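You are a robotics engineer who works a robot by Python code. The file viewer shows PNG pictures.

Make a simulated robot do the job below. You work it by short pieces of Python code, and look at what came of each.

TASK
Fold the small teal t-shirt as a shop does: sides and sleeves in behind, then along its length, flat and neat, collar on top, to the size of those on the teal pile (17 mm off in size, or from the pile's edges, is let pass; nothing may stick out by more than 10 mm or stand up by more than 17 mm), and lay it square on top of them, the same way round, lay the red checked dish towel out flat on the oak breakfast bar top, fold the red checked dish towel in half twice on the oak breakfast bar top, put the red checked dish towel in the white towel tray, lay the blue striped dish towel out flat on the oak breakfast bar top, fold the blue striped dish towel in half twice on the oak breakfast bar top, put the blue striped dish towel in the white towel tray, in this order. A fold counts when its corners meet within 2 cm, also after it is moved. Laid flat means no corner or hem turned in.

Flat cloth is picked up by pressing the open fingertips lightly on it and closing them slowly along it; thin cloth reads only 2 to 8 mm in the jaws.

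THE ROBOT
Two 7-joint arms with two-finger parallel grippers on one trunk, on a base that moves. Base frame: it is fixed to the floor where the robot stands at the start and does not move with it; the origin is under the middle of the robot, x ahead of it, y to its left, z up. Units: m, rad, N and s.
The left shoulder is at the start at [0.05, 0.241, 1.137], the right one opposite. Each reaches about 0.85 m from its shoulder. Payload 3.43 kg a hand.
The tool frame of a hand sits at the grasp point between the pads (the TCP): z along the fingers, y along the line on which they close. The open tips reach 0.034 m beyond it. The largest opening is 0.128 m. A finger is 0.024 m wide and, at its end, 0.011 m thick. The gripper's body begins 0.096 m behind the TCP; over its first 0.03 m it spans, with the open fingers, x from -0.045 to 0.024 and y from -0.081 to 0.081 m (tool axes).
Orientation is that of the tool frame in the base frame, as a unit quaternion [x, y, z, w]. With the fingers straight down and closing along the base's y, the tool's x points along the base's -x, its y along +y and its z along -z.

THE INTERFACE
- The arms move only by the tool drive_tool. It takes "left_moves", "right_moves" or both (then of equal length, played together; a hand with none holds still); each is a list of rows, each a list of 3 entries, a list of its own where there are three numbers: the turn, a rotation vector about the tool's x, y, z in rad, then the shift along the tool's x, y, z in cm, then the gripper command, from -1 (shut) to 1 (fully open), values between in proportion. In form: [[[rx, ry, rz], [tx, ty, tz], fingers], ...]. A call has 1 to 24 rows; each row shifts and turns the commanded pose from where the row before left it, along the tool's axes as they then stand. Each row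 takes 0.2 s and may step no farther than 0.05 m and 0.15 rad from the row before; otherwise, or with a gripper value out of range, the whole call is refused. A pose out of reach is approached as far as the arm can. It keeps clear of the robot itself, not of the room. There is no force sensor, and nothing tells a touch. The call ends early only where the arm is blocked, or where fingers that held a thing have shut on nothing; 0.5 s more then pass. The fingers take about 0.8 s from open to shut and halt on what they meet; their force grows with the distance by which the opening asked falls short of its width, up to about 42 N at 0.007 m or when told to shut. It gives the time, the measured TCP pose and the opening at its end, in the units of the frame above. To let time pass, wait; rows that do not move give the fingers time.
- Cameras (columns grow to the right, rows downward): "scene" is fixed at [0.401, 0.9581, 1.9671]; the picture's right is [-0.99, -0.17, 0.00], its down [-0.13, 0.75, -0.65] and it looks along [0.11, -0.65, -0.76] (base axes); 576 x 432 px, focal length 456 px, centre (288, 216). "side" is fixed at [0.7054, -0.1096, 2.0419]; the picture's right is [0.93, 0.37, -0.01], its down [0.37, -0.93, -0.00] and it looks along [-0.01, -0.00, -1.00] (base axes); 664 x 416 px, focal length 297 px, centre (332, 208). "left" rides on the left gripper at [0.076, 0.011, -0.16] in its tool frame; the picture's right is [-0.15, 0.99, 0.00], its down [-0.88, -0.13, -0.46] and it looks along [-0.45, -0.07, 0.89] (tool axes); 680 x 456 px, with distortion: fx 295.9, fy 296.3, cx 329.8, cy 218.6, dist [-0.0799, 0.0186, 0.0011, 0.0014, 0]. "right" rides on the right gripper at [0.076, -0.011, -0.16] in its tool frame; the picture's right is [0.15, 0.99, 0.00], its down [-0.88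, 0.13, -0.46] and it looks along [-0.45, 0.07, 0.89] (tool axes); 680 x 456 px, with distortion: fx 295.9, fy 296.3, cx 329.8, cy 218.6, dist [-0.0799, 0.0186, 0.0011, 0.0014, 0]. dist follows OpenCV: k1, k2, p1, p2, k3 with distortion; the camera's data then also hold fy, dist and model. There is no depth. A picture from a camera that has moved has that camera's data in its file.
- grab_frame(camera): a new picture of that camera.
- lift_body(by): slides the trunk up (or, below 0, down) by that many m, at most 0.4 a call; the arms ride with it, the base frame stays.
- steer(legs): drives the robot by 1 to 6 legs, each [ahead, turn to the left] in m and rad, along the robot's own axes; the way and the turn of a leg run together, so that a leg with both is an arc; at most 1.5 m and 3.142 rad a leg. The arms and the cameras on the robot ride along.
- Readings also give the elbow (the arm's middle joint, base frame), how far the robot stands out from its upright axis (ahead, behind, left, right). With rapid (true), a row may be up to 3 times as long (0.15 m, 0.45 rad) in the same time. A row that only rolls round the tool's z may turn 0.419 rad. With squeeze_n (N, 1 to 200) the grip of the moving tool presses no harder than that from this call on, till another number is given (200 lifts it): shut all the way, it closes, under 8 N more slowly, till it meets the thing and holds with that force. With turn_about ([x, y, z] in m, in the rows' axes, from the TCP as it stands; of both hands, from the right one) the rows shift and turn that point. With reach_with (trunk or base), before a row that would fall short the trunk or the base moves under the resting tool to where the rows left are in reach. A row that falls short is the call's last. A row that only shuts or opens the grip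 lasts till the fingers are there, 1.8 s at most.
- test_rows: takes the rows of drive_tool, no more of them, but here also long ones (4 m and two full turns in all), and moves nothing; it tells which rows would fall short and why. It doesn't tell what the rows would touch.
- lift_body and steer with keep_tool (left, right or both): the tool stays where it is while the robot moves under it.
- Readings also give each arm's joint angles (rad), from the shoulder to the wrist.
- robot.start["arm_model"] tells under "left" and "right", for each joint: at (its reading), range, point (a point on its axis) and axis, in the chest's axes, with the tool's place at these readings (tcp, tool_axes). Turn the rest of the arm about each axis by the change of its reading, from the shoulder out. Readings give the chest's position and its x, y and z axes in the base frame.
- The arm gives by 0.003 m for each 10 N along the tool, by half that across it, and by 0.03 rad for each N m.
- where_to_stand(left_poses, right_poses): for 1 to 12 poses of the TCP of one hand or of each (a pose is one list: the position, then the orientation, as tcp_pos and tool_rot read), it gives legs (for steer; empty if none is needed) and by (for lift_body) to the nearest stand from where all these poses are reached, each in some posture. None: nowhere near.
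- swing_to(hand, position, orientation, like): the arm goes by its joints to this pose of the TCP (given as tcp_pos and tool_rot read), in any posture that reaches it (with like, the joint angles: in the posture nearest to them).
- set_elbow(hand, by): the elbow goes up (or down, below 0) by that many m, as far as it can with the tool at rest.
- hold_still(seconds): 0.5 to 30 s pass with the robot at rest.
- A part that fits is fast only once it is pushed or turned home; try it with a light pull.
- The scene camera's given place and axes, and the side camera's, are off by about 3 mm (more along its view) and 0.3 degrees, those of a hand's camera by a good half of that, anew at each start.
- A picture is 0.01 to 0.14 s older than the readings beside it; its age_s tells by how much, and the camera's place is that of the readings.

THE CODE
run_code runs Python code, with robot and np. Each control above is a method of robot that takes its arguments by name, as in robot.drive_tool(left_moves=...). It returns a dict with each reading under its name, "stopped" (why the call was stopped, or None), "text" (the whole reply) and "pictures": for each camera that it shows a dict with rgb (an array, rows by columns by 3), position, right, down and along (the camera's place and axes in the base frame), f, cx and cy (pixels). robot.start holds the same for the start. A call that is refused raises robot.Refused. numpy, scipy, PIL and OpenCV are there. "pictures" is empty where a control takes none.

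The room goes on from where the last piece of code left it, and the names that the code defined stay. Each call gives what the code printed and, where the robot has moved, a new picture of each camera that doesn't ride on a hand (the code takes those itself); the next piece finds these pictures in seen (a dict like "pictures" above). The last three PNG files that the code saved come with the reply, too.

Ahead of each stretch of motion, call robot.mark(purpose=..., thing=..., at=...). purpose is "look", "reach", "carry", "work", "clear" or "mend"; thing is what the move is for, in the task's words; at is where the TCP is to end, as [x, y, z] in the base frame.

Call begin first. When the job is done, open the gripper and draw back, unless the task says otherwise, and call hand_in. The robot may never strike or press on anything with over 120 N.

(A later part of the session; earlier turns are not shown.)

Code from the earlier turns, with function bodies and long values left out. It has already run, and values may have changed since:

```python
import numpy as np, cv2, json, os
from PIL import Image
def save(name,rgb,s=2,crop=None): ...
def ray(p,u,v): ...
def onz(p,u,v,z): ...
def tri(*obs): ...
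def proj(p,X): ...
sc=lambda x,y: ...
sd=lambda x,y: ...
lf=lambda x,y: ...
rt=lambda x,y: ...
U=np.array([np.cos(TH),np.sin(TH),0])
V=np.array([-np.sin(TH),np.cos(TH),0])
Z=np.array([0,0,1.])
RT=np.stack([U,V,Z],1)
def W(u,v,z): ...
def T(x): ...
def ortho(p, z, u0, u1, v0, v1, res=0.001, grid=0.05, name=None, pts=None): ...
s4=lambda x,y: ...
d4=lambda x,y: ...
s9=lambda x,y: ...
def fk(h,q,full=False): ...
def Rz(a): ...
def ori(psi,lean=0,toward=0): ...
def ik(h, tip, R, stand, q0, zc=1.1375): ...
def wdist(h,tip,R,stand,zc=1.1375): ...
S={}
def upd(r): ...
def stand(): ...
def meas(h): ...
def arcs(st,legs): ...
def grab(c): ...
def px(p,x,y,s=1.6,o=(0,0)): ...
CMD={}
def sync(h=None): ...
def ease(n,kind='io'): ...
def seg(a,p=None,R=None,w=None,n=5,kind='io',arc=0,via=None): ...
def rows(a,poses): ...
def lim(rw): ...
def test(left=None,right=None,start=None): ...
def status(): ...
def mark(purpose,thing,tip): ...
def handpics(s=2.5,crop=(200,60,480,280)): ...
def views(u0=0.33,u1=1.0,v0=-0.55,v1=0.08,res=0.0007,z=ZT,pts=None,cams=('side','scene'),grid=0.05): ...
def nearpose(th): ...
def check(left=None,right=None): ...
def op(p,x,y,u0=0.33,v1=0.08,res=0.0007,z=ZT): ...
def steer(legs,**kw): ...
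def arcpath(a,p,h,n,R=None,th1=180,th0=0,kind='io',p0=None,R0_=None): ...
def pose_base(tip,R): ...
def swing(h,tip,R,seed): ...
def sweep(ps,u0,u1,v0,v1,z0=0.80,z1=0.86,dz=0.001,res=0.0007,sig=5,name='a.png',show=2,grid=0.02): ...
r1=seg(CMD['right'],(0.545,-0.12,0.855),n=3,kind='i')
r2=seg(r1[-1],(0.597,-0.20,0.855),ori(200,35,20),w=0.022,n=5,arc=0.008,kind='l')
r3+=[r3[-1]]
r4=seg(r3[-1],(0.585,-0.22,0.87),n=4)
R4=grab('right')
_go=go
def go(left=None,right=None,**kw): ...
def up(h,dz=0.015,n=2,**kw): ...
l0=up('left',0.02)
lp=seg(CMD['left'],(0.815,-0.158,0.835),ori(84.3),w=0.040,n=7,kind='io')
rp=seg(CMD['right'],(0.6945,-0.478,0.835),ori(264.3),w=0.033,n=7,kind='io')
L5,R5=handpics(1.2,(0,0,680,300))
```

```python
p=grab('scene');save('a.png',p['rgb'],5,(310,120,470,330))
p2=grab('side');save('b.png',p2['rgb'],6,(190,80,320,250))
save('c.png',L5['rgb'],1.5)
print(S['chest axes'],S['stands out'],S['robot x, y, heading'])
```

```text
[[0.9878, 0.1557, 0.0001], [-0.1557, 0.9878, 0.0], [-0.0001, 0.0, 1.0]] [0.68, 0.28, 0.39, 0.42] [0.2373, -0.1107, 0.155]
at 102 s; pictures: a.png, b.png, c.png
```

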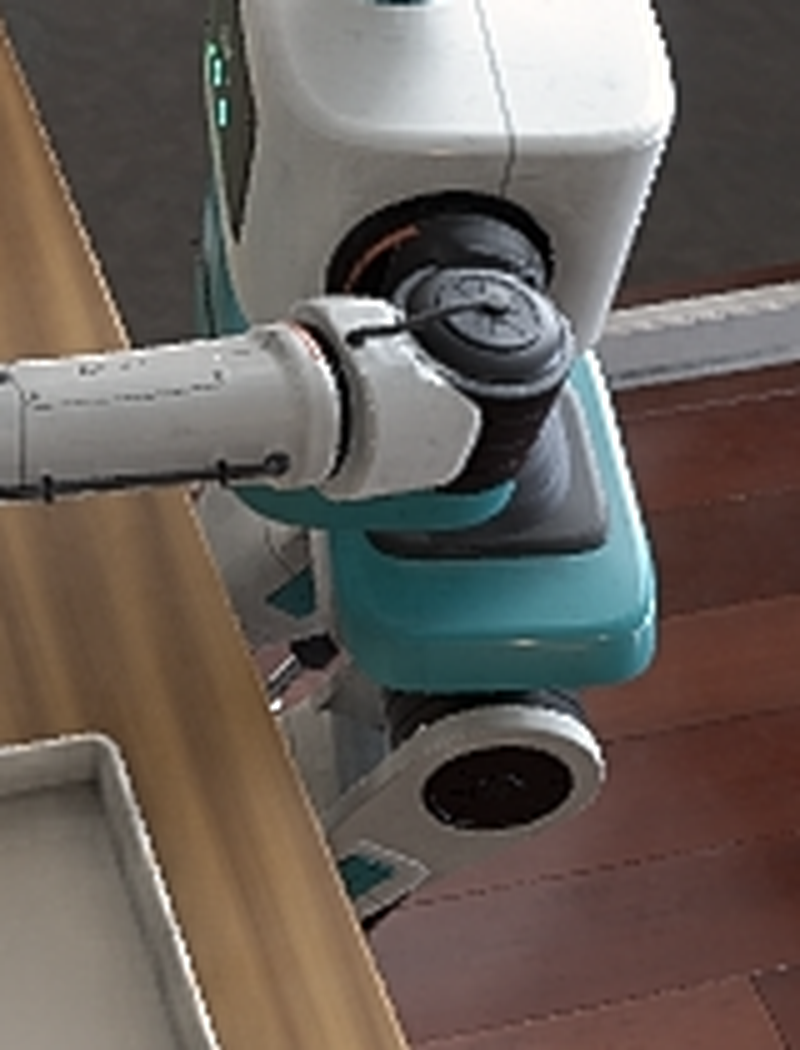

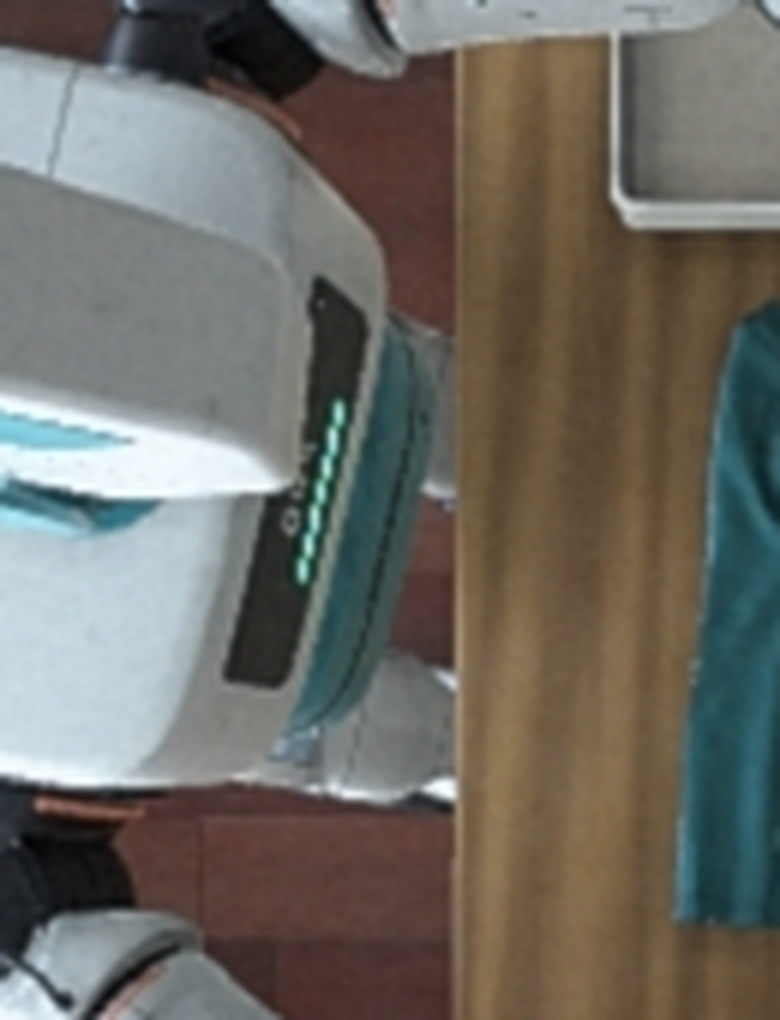

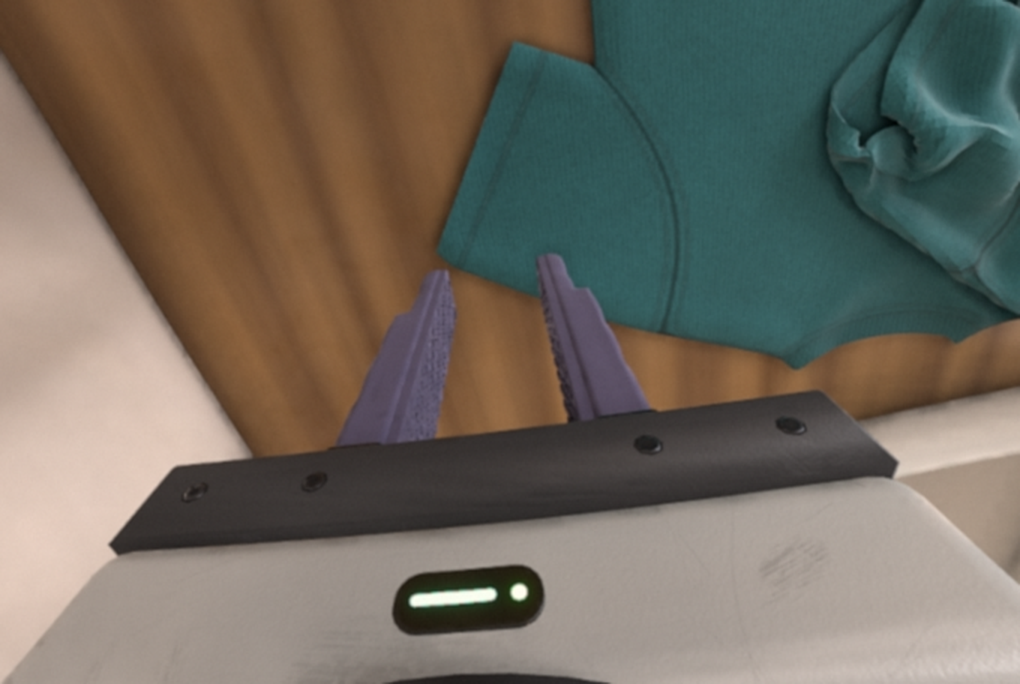

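```python
A=np.array([np.cos(np.radians(-5.7)),np.sin(np.radians(-5.7)),0]);B=np.array([-A[1],A[0],0])
def ab(p): return np.array([np.dot(p[:2],A[:2]),np.dot(p[:2],B[:2])])
def AB(a,b,z): return A*a+B*b+Z*z
for n,q in [('neck far',(795,368)),('neck near',(957,343)),('tip',(439,253)),('pit',(595,66))]:
    x=T(onz(*px(L5,*q,1.5),0.803));print(n,x,ab(x))
mark('reach','small teal t-shirt',(0.818,-0.1615,0.803))
pl=np.array([0.818,-0.1615,0.8005]);pr=np.array([0.701,-0.483,0.8008])
l1=seg(CMD['left'],pl,n=5,kind='o');r1=seg(CMD['right'],pr,n=5,kind='o')
go(l1+[l1[-1]],r1+[r1[-1]])
La,Ra=grab('left'),grab('right')
l2=seg(CMD['left'],pl-A*0.018,w=0,n=9,kind='l');l2+=[l2[-1]]*2
r2=seg(CMD['right'],pr-A*0.0145,w=0,n=9,kind='l');r2+=[r2[-1]]*2
go(l2,r2)
L6,R6=grab('left'),grab('right')
c=lambda p:p['rgb'][60:260,220:440]
save('h.png',np.vstack([np.hstack([c(La),c(Ra)]),np.hstack([c(L6),c(R6)])]),2.6)
print(ab(CMD['left'][0]),ab(CMD['right'][0]))
```

```text
neck far [ 0.6493 -0.0487  0.803 ] [0.651  0.0161]
neck near [ 0.5459 -0.0411  0.803 ] [0.5473 0.0134]
tip [ 0.8416 -0.1707  0.803 ] [ 0.8544 -0.0863]
pit [ 0.7476 -0.2383  0.803 ] [ 0.7675 -0.1629]
left tip [ 0.8163 -0.1619  0.8026] err mm [-1.7 -0.4  2.1] rot err [-0.005  0.001  0.   ] w 0.0403 q [1.616, 0.271, -1.979, 0.857, -1.265, 1.302, -0.908] elb [0.59 0.03 1.14]
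right tip [ 0.7006 -0.4827  0.8027] err mm [-0.4  0.3  1.9] rot err [ 0.001  0.003 -0.002] w 0.0319 q [1.674, 0.377, -2.007, 1.15, -1.307, 1.255, -0.986] elb [ 0.44 -0.6   1.16]
stand [ 0.1788 -0.1913 -0.2279] chest z 1.1393 t 103.0
left tip [ 0.7991 -0.1597  0.8026] err mm [-1.   0.1  2.1] rot err [0.001 0.003 0.   ] w 0.0046 q [1.642, 0.323, -1.991, 0.993, -1.285, 1.283, -0.829] elb [0.59 0.04 1.15]
right tip [ 0.6877 -0.4813  0.8028] err mm [1.1 0.3 2. ] rot err [-0.001 -0.005  0.   ] w 0.004 q [1.693, 0.421, -2.016, 1.25, -1.332, 1.234, -0.934] elb [ 0.43 -0.61  1.17]
stand [ 0.1788 -0.1913 -0.2279] chest z 1.1391 t 105.3
[ 0.812  -0.0795] [ 0.731 -0.411]
at 105 s; pictures: scene, side, h.png
```

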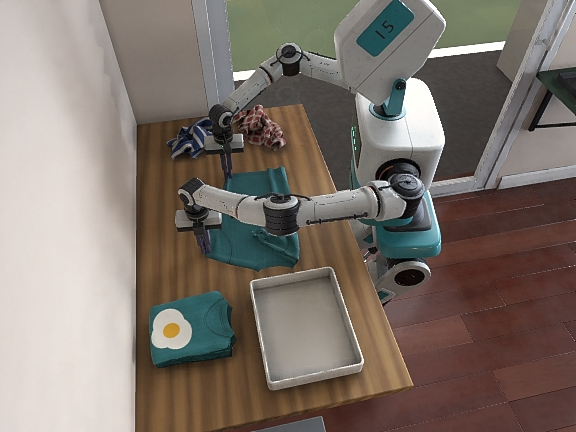

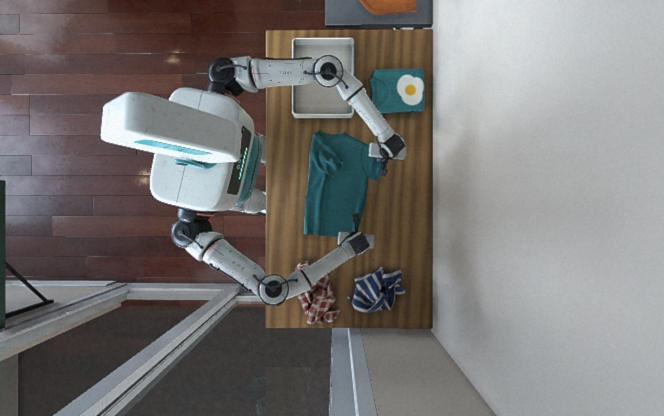

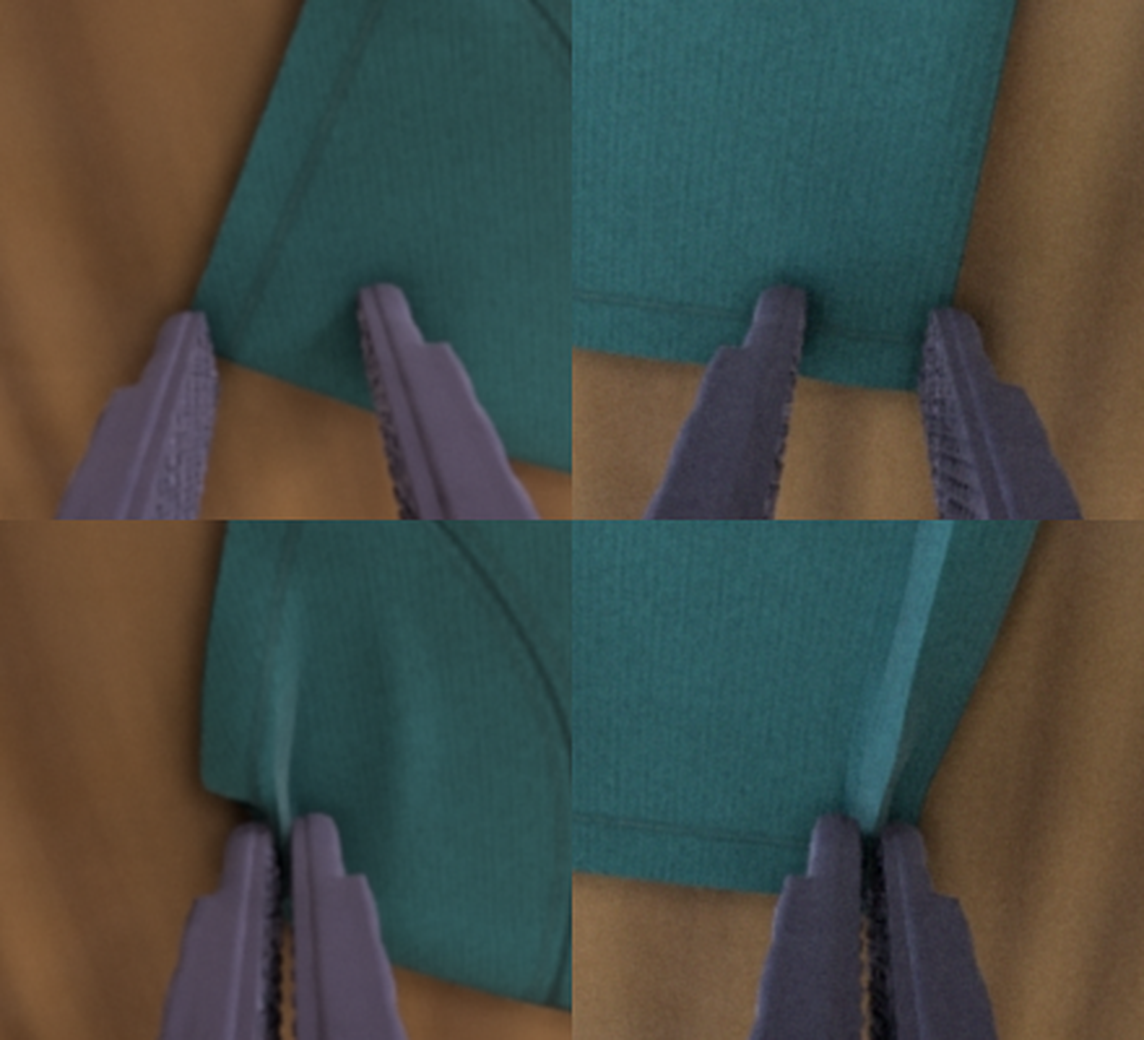

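```python
mark('work','small teal t-shirt',AB(0.58,-0.0795,0.83))
lp=arcpath(CMD['left'],AB(0.583,-0.078,0.825),0.085,16,ori(84.3,20,-5.7),th1=140)
rp=arcpath(CMD['right'],AB(0.660,-0.411,0.817),0.022,16,ori(264.3,30,-5.7),th1=150)
go(lp,rp)
def orthoAB(p,z,a0,a1,b0,b1,res=0.0006,grid=0.02,name='a.png',pts=None):
    global U,V
    U_,V_=U,V
    U,V=RT@A,RT@B
    try: return ortho(p,z,a0,a1,b0,b1,res,grid,name,pts)
    finally: U,V=U_,V_
def avg(c,n=3):
    ps=[grab(c) for _ in range(n)];p=dict(ps[0]);p['rgb']=np.mean([q['rgb'] for q in ps],0).round().astype(np.uint8);return p
def viewsAB(a0=0.44,a1=0.84,b0=-0.48,b1=0.06,z=0.805,res=0.0006):
    o={c:avg(c) for c in('side','scene')}
    orthoAB(o['side'],z,a0,a1,b0,b1,res,name='a.png');orthoAB(o['scene'],z,a0,a1,b0,b1,res,name='b.png')
    I=Image.fromarray(np.hstack([np.array(Image.open('a.png')),np.array(Image.open('b.png'))]));I.save('a.png');os.remove('b.png');return o
Vw=viewsAB()
L6,R6=handpics(2,(160,0,560,300))
```

```text
left tip [ 0.5978 -0.1392  0.8778] err mm [-1.2 -0.8  1. ] rot err [-0.004  0.004 -0.   ] w 0.0046 q [2.086, 0.618, -2.121, 2.337, -1.784, 1.192, 0.274] elb [0.55 0.14 1.26]
right tip [ 0.6201 -0.4746  0.8266] err mm [-0.6  0.4 -0.3] rot err [ 0.     0.002 -0.003] w 0.0038 q [1.831, 0.803, -2.154, 2.164, -2.217, 1.021, -0.093] elb [ 0.34 -0.69  1.19]
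stand [ 0.1788 -0.1913 -0.2279] chest z 1.1382 t 109.0
at 109 s; pictures: scene, side, a.png, h.png
```

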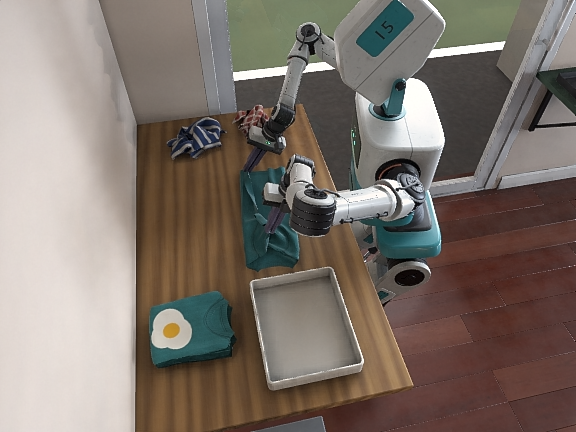

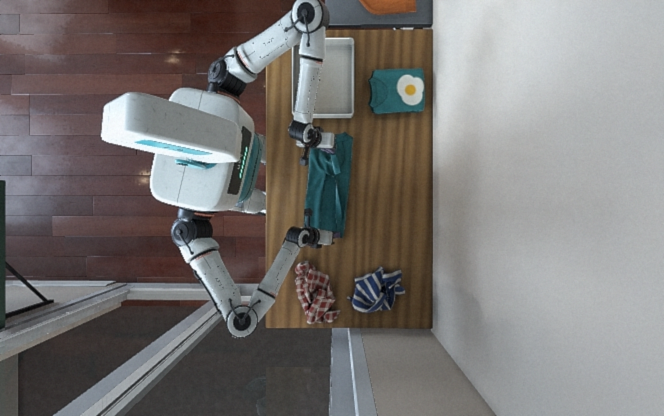

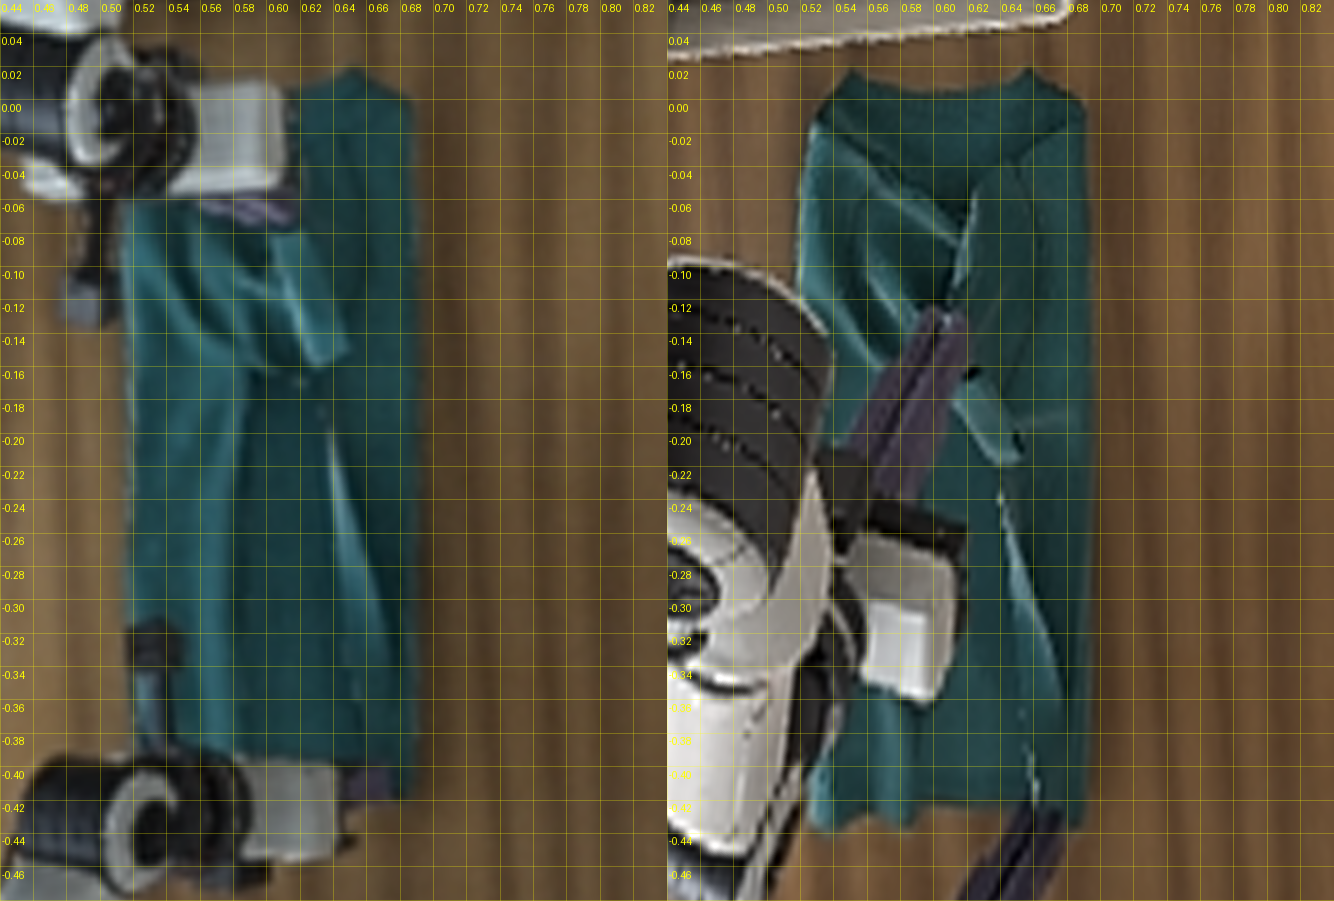

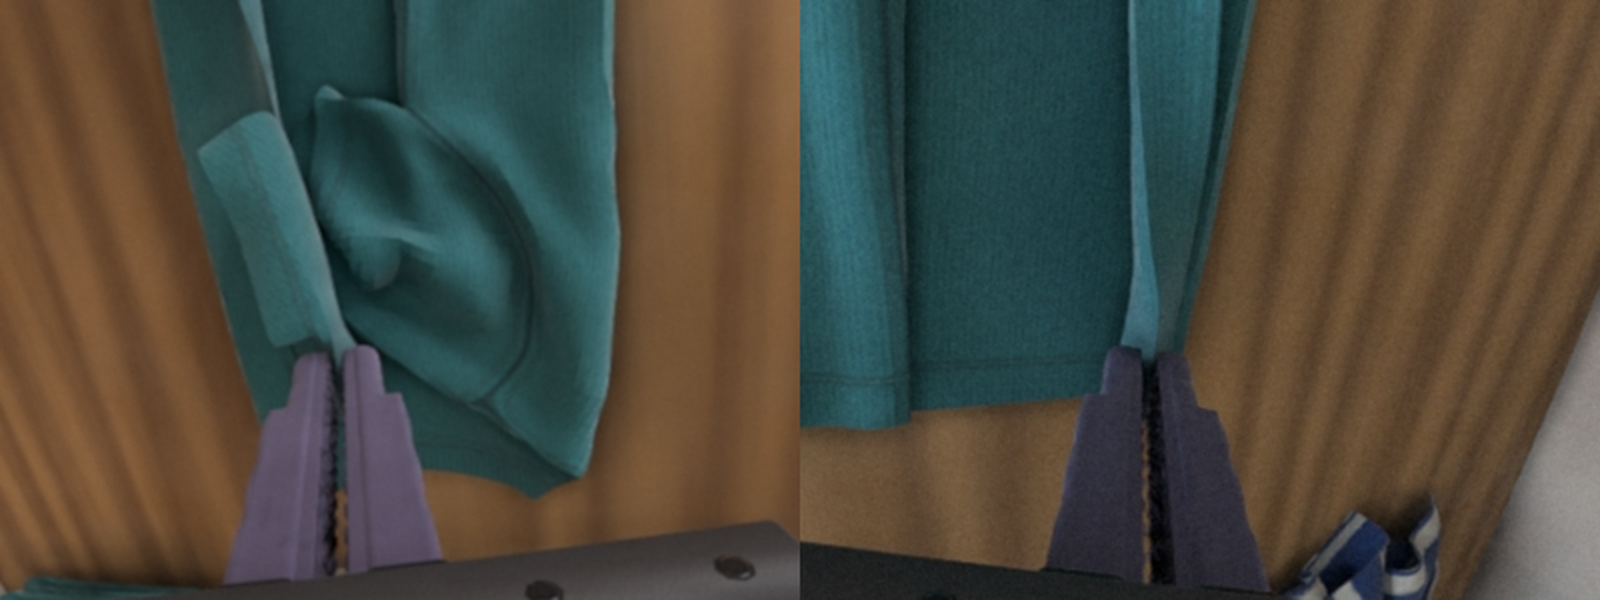

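```python
l1=seg(CMD['left'],AB(0.586,-0.078,0.843),ori(84.3,27,-5.7),n=5)
r1=seg(CMD['right'],AB(0.663,-0.411,0.819),ori(264.3,33,-5.7),n=5)
l2=seg(l1[-1],AB(0.584,-0.078,0.847),w=0.05,n=4,kind='l');l2+=[l2[-1]]
r2=seg(r1[-1],AB(0.663,-0.411,0.826),ori(264.3,20,-5.7),w=0.05,n=4,kind='l');r2+=[r2[-1]]
go(l1+l2,r1+r2)
Vw=viewsAB()
L6,R6=handpics(2,(160,0,560,300))
```

```text
left tip [ 0.572  -0.1359  0.8477] err mm [-1.3 -0.3  0.7] rot err [0.003 0.004 0.   ] w 0.0496 q [1.979, 0.518, -2.18, 2.485, -2.098, 1.293, 0.613] elb [0.57 0.11 1.24]
right tip [ 0.6191 -0.4745  0.8264] err mm [0.2 0.3 0.4] rot err [ 0.004 -0.005 -0.   ] w 0.0498 q [1.88, 0.742, -2.147, 2.023, -1.883, 1.005, -0.314] elb [ 0.36 -0.68  1.2 ]
stand [ 0.1788 -0.1913 -0.2279] chest z 1.139 t 111.5
at 112 s; pictures: scene, side, a.png, h.png
```

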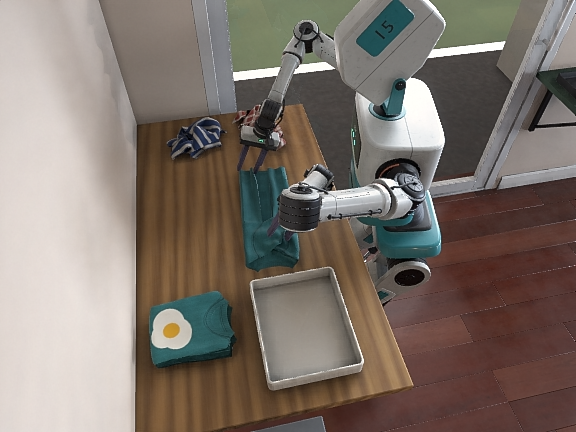

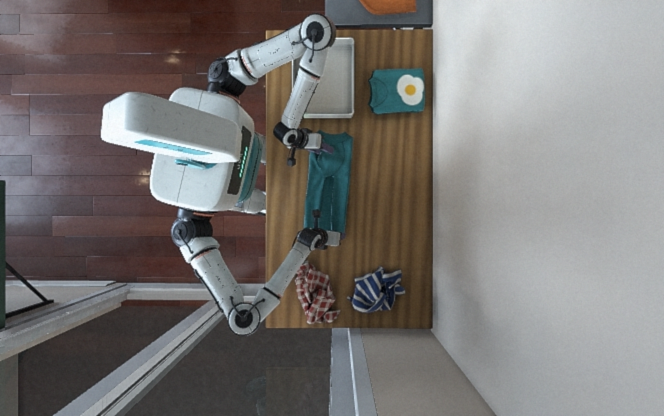

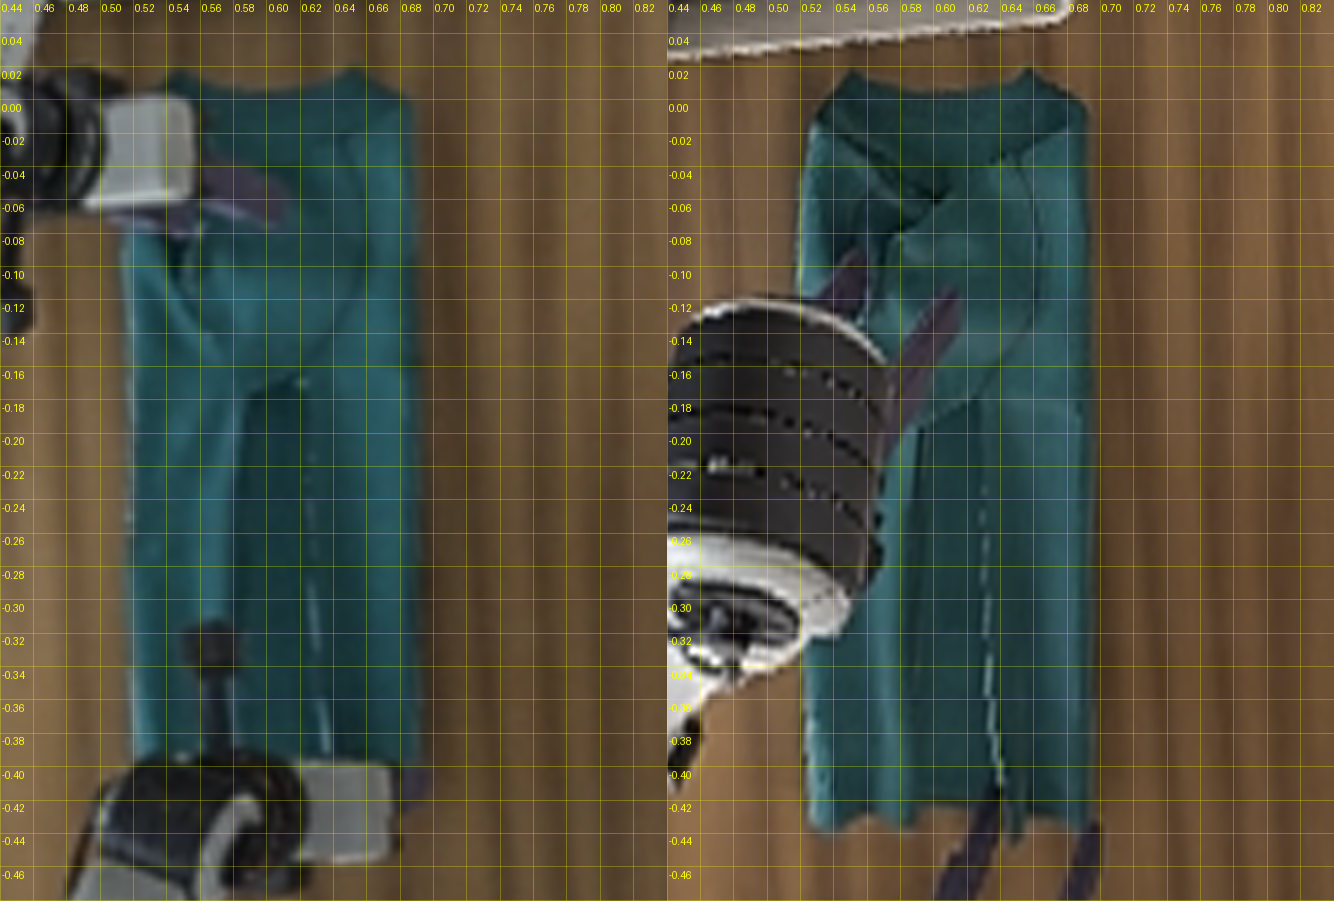

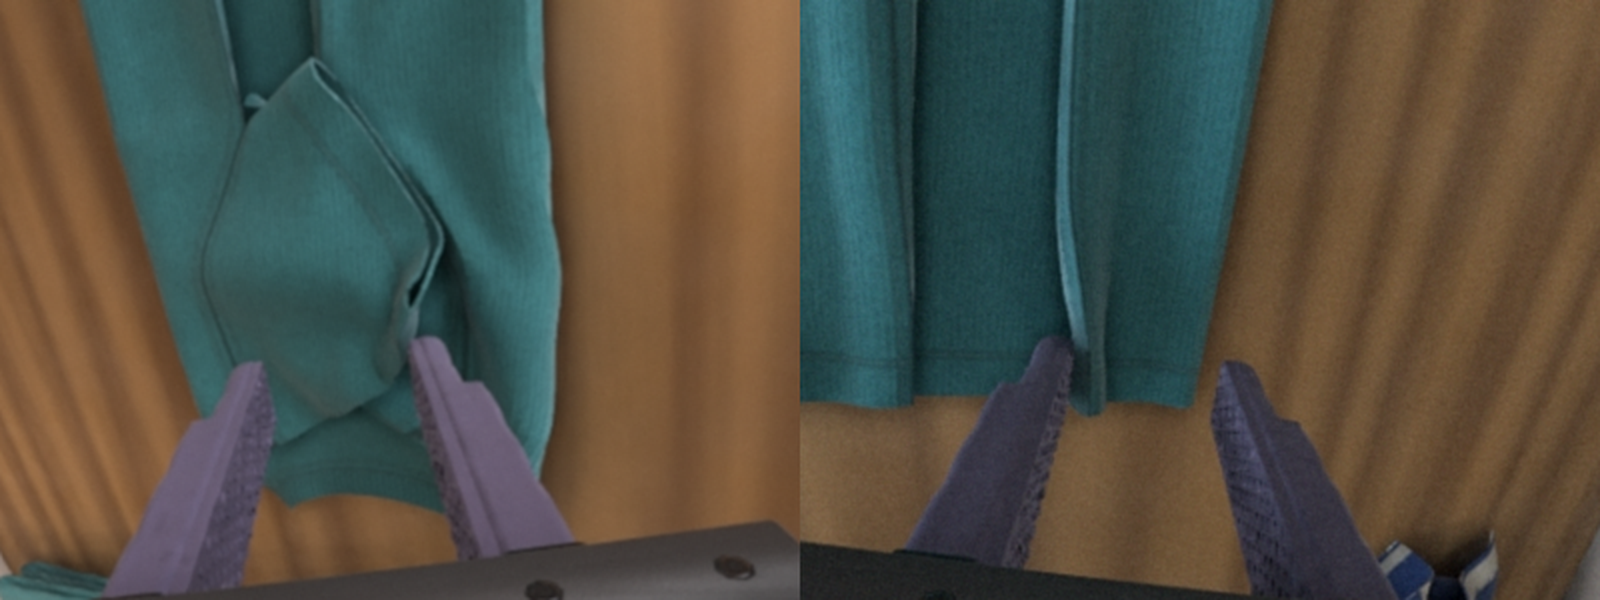

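```python
r1=seg(CMD['right'],AB(0.635,-0.411,0.824),ori(264.3,5,-5.7),w=0.05,n=3,kind='i')
r2=seg(r1[-1],AB(0.608,-0.411,0.811),ori(264.3),w=0.022,n=5,kind='o')
r3=seg(r2[-1],AB(0.606,-0.411,0.87),n=4)
l1=seg(CMD['left'],AB(0.555,-0.088,0.842),ori(84.3,10,-5.7),w=0.05,n=3,kind='i')
l2=seg(l1[-1],AB(0.537,-0.090,0.822),ori(84.3,3,-5.7),w=0.03,n=5,kind='o')
l3=seg(l2[-1],AB(0.54,-0.090,0.89),n=4)
go(l1+l2+l3,r1+r2+r3)
Vw=viewsAB()
L6,R6=handpics(1.6,(100,0,600,300))
```

```text
left tip [ 0.5274 -0.1437  0.8911] err mm [-1.  -0.5  1.1] rot err [-0.002 -0.001  0.002] w 0.0296 q [2.079, 0.621, -2.002, 2.288, -1.384, 1.225, 0.112] elb [0.55 0.14 1.26]
right tip [ 0.5625 -0.4692  0.8706] err mm [ 0.3 -0.   0.6] rot err [ 0.004 -0.002 -0.002] w 0.022 q [1.946, 0.717, -2.033, 1.895, -1.363, 1.286, -0.613] elb [ 0.36 -0.68  1.22]
stand [ 0.1788 -0.1913 -0.2279] chest z 1.1384 t 114.4
at 114 s; pictures: scene, side, a.png, h.png
```

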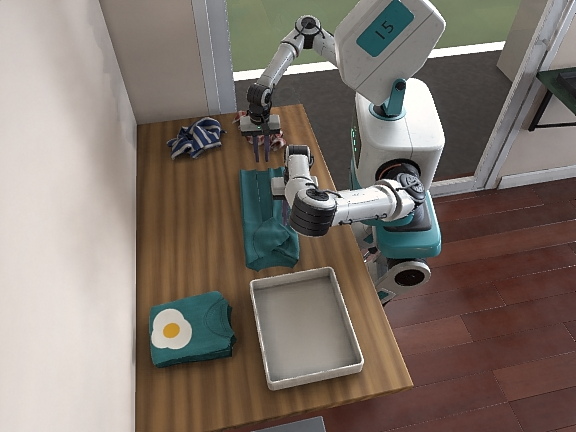

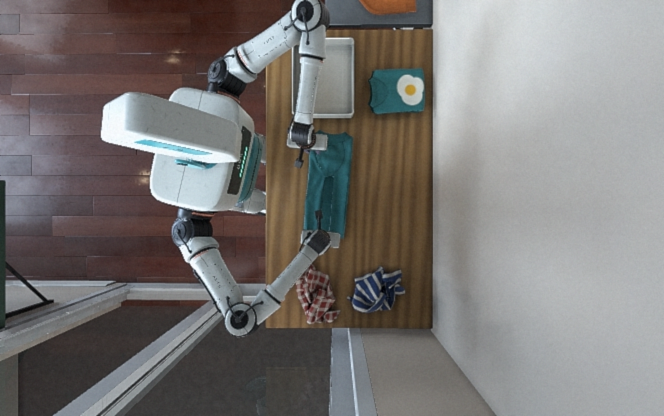

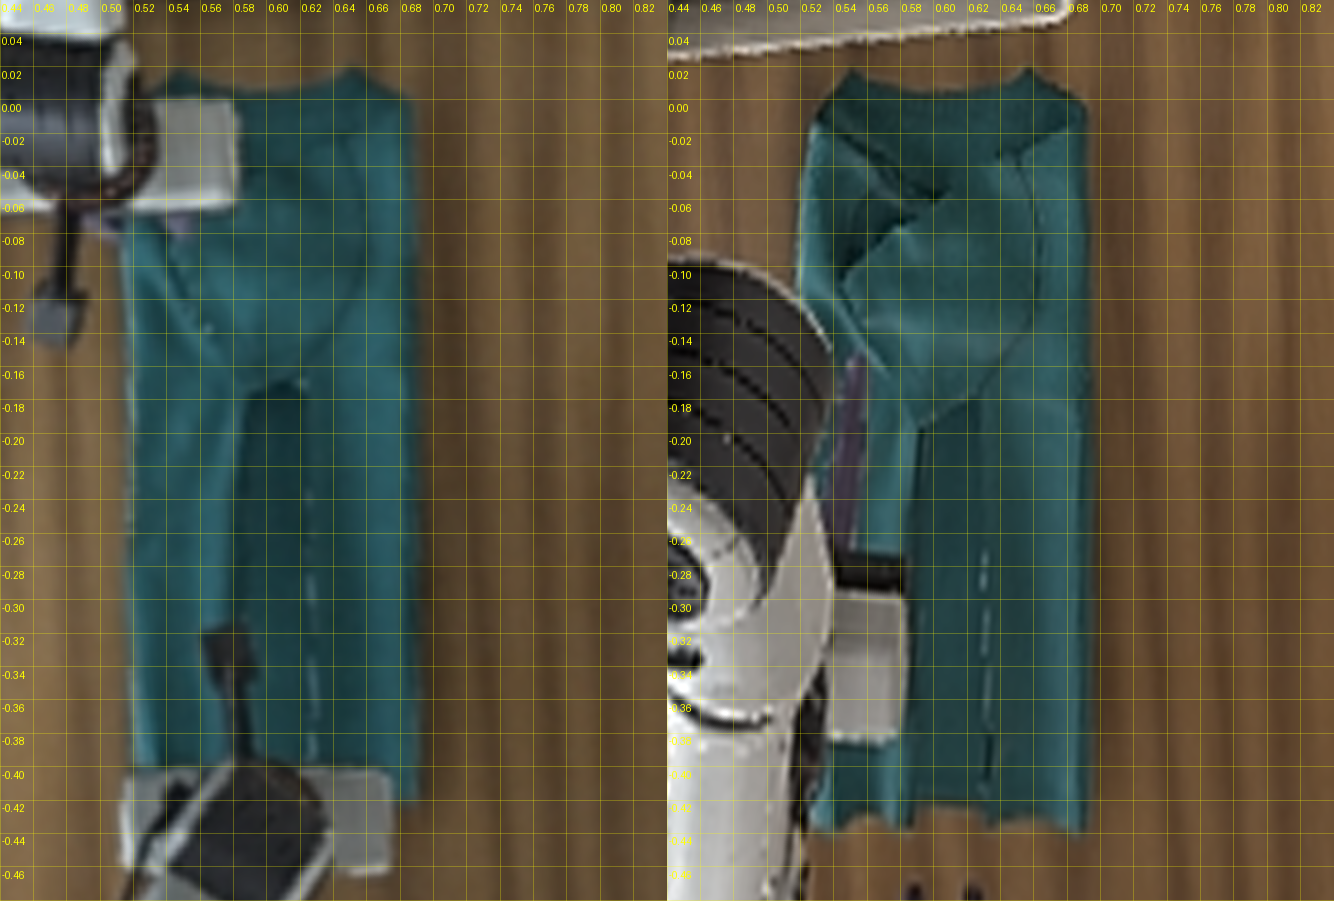

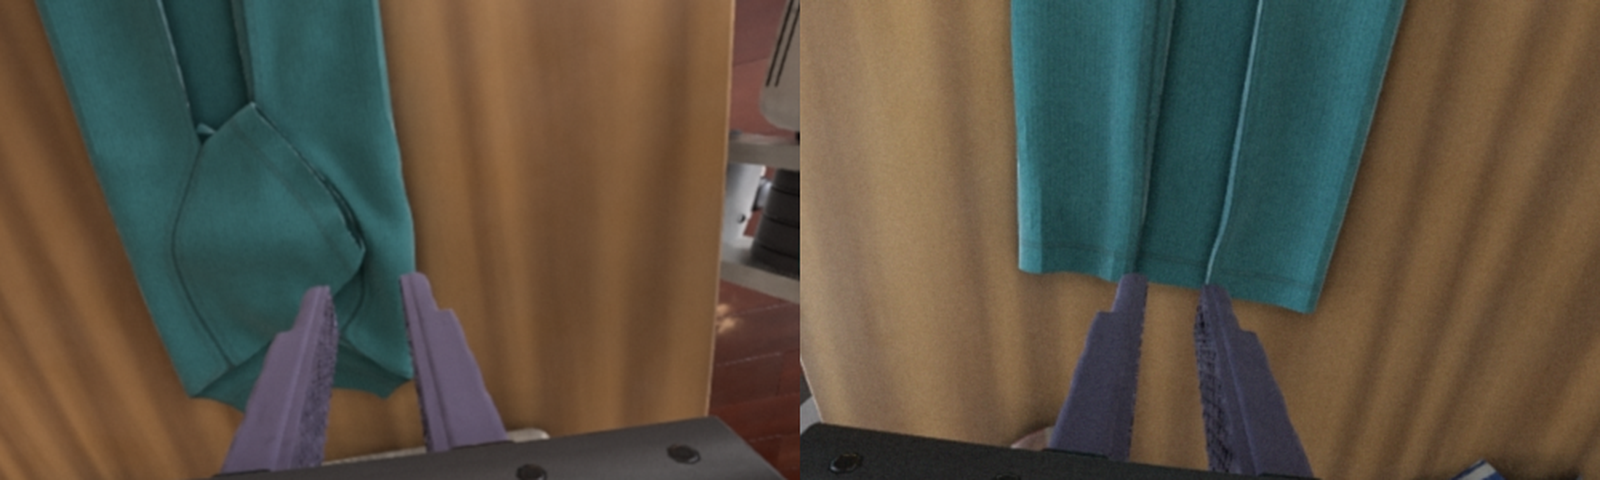

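```python
def tAB(*obs):
    x,e=tri(*obs);x=T(x);return np.r_[ab(x),x[2]].round(4),e
def opAB(p,x,y,a0=0.44,b1=0.06,res=0.0006,z=0.805):
    uv=proj(p,RT@AB(a0+x*res,b1-y*res,z));return (p,uv[0],uv[1])
hL=lambda x,y:px(L6,x,y,1.6,(100,0));hR=lambda x,y:px(R6,x-800,y,1.6,(100,0))
sN=lambda x,y:opAB(Vw['scene'],x-667,y)
print('sleeve low corner',tAB(hL(252,103),sN(915,425)))
print('sleeve tip',tAB(hL(365,258),sN(842,280)))
print('hem far loop',tAB(hR(1303,313),sN(1078,836)))
print('hem near loop',tAB(hR(1024,271),sN(822,838)))
print('hem near ridge',tAB(hR(1122,280),sN(898,833)))
print('far shoulder',tAB(hL(190,395),sN(1084,110)))
save('a.png',Vw['scene']['rgb'],9,(228,155,315,280))
save('b.png',L6['rgb'],3.5,(130,0,400,290))
save('c.png',R6['rgb'],3.5,(220,0,490,220))
```

```text
sleeve low corner (array([ 0.5896, -0.1807,  0.8215]), [0.0001, 0.0001])
sleeve tip (array([ 0.5454, -0.0929,  0.8237]), [0.0014, 0.0014])
hem far loop (array([ 0.6854, -0.4253,  0.8193]), [0.0009, 0.0009])
hem near loop (array([ 0.5335, -0.4192,  0.8279]), [0.002, 0.002])
hem near ridge (array([ 0.5812, -0.4187,  0.8245]), [0.0013, 0.0013])
far shoulder (array([ 0.6887, -0.0045,  0.8056]), [0.0017, 0.0017])
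at 114 s; pictures: a.png, b.png, c.png
```

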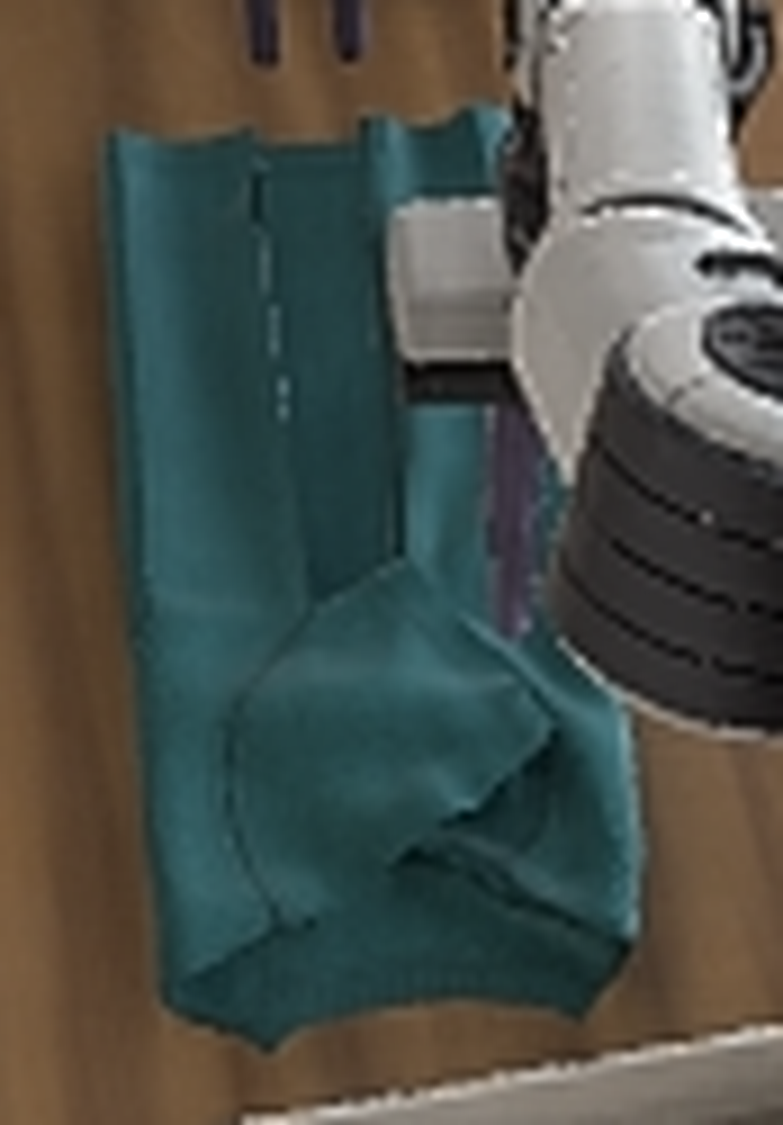

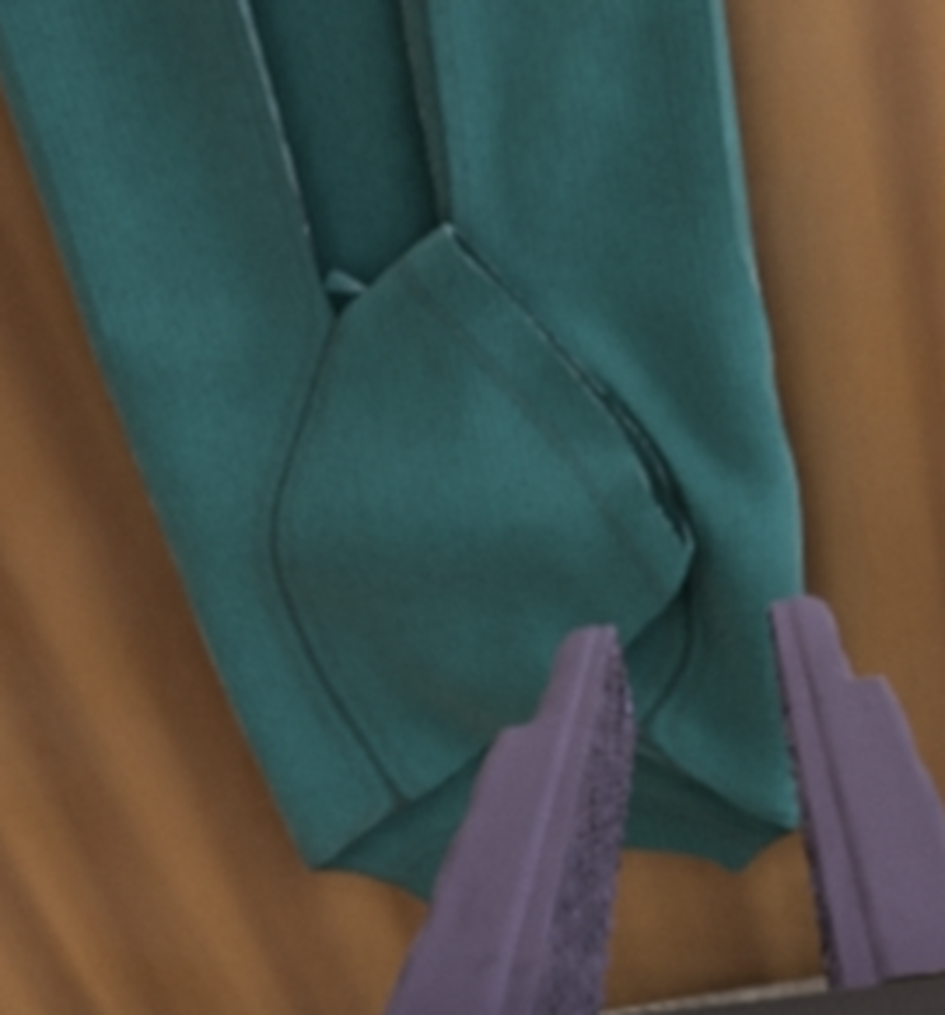

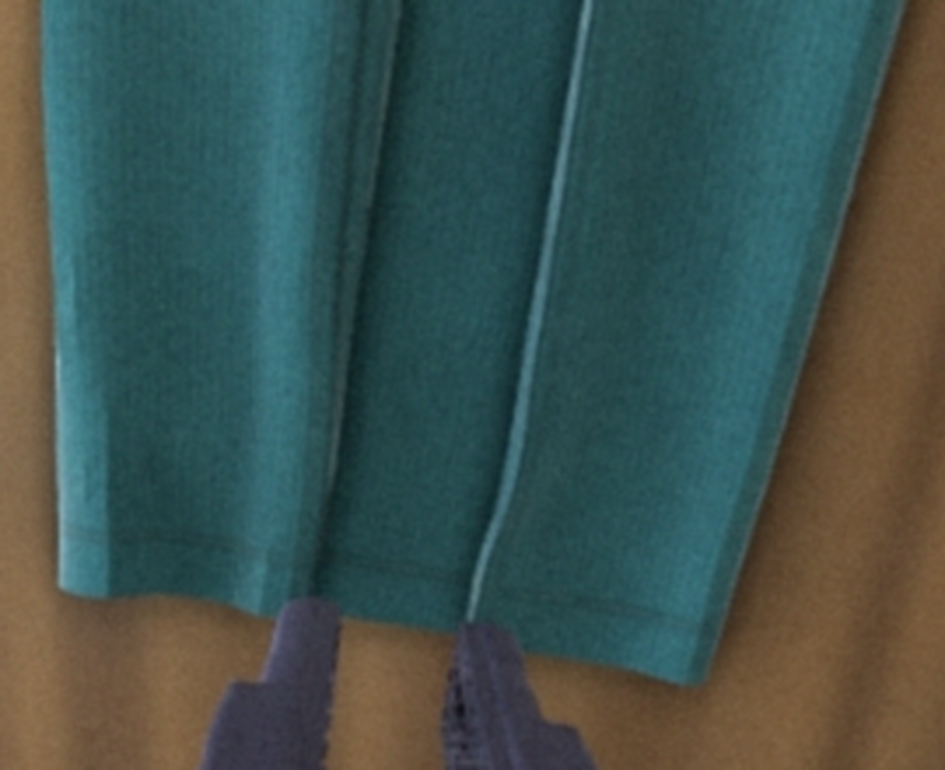

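```python
C0=AB(0.604,-0.204,0);print(C0)
mark('reach','small teal t-shirt',C0+Z*0.805)
steer([[-0.027,0.228]])
status()
lp=seg(CMD['left'],(0.62,0.02,0.94),ori(180),w=0.012,n=12)
r1=seg(CMD['right'],C0+Z*0.85,ori(264.3),w=0.128,n=8,arc=0.01)
r2=seg(r1[-1],C0+Z*0.8035,n=5,kind='o')
go(lp,r1+r2)
Vw=viewsAB()
R6=grab('right');save('h.png',R6['rgb'][:300],2)
```

```text
[ 0.5808 -0.263   0.    ]
left tip [ 0.4812 -0.0632  0.8908] err mm [0. 0. 0.] rot err [0. 0. 0.] w 0.0296 q [2.077, 0.62, -2.002, 2.288, -1.386, 1.227, 0.113] elb [0.44 0.22 1.26]
right tip [ 0.5888 -0.3726  0.8701] err mm [0. 0. 0.] rot err [0. 0. 0.] w 0.022 q [1.944, 0.717, -2.033, 1.895, -1.365, 1.286, -0.613] elb [ 0.44 -0.62  1.22]
stand [ 0.1532 -0.1902 -0.0009] chest z 1.1384 t 115.8
left tip [0.6196 0.0204 0.9398] err mm [-0.4  0.4 -0.2] rot err [ 0.     0.002 -0.001] w 0.0125 q [2.145, 0.689, -2.121, 1.74, -1.159, 1.358, 0.881] elb [0.42 0.24 1.27]
right tip [ 0.5812 -0.2624  0.8055] err mm [0.5 0.6 2. ] rot err [-0.002 -0.001  0.   ] w 0.1281 q [1.796, 0.365, -2.049, 1.77, -1.428, 1.148, -0.147] elb [ 0.5  -0.52  1.2 ]
stand [ 0.1531 -0.1903 -0.0009] chest z 1.1388 t 119.1
at 119 s; pictures: scene, side, a.png, h.png
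```

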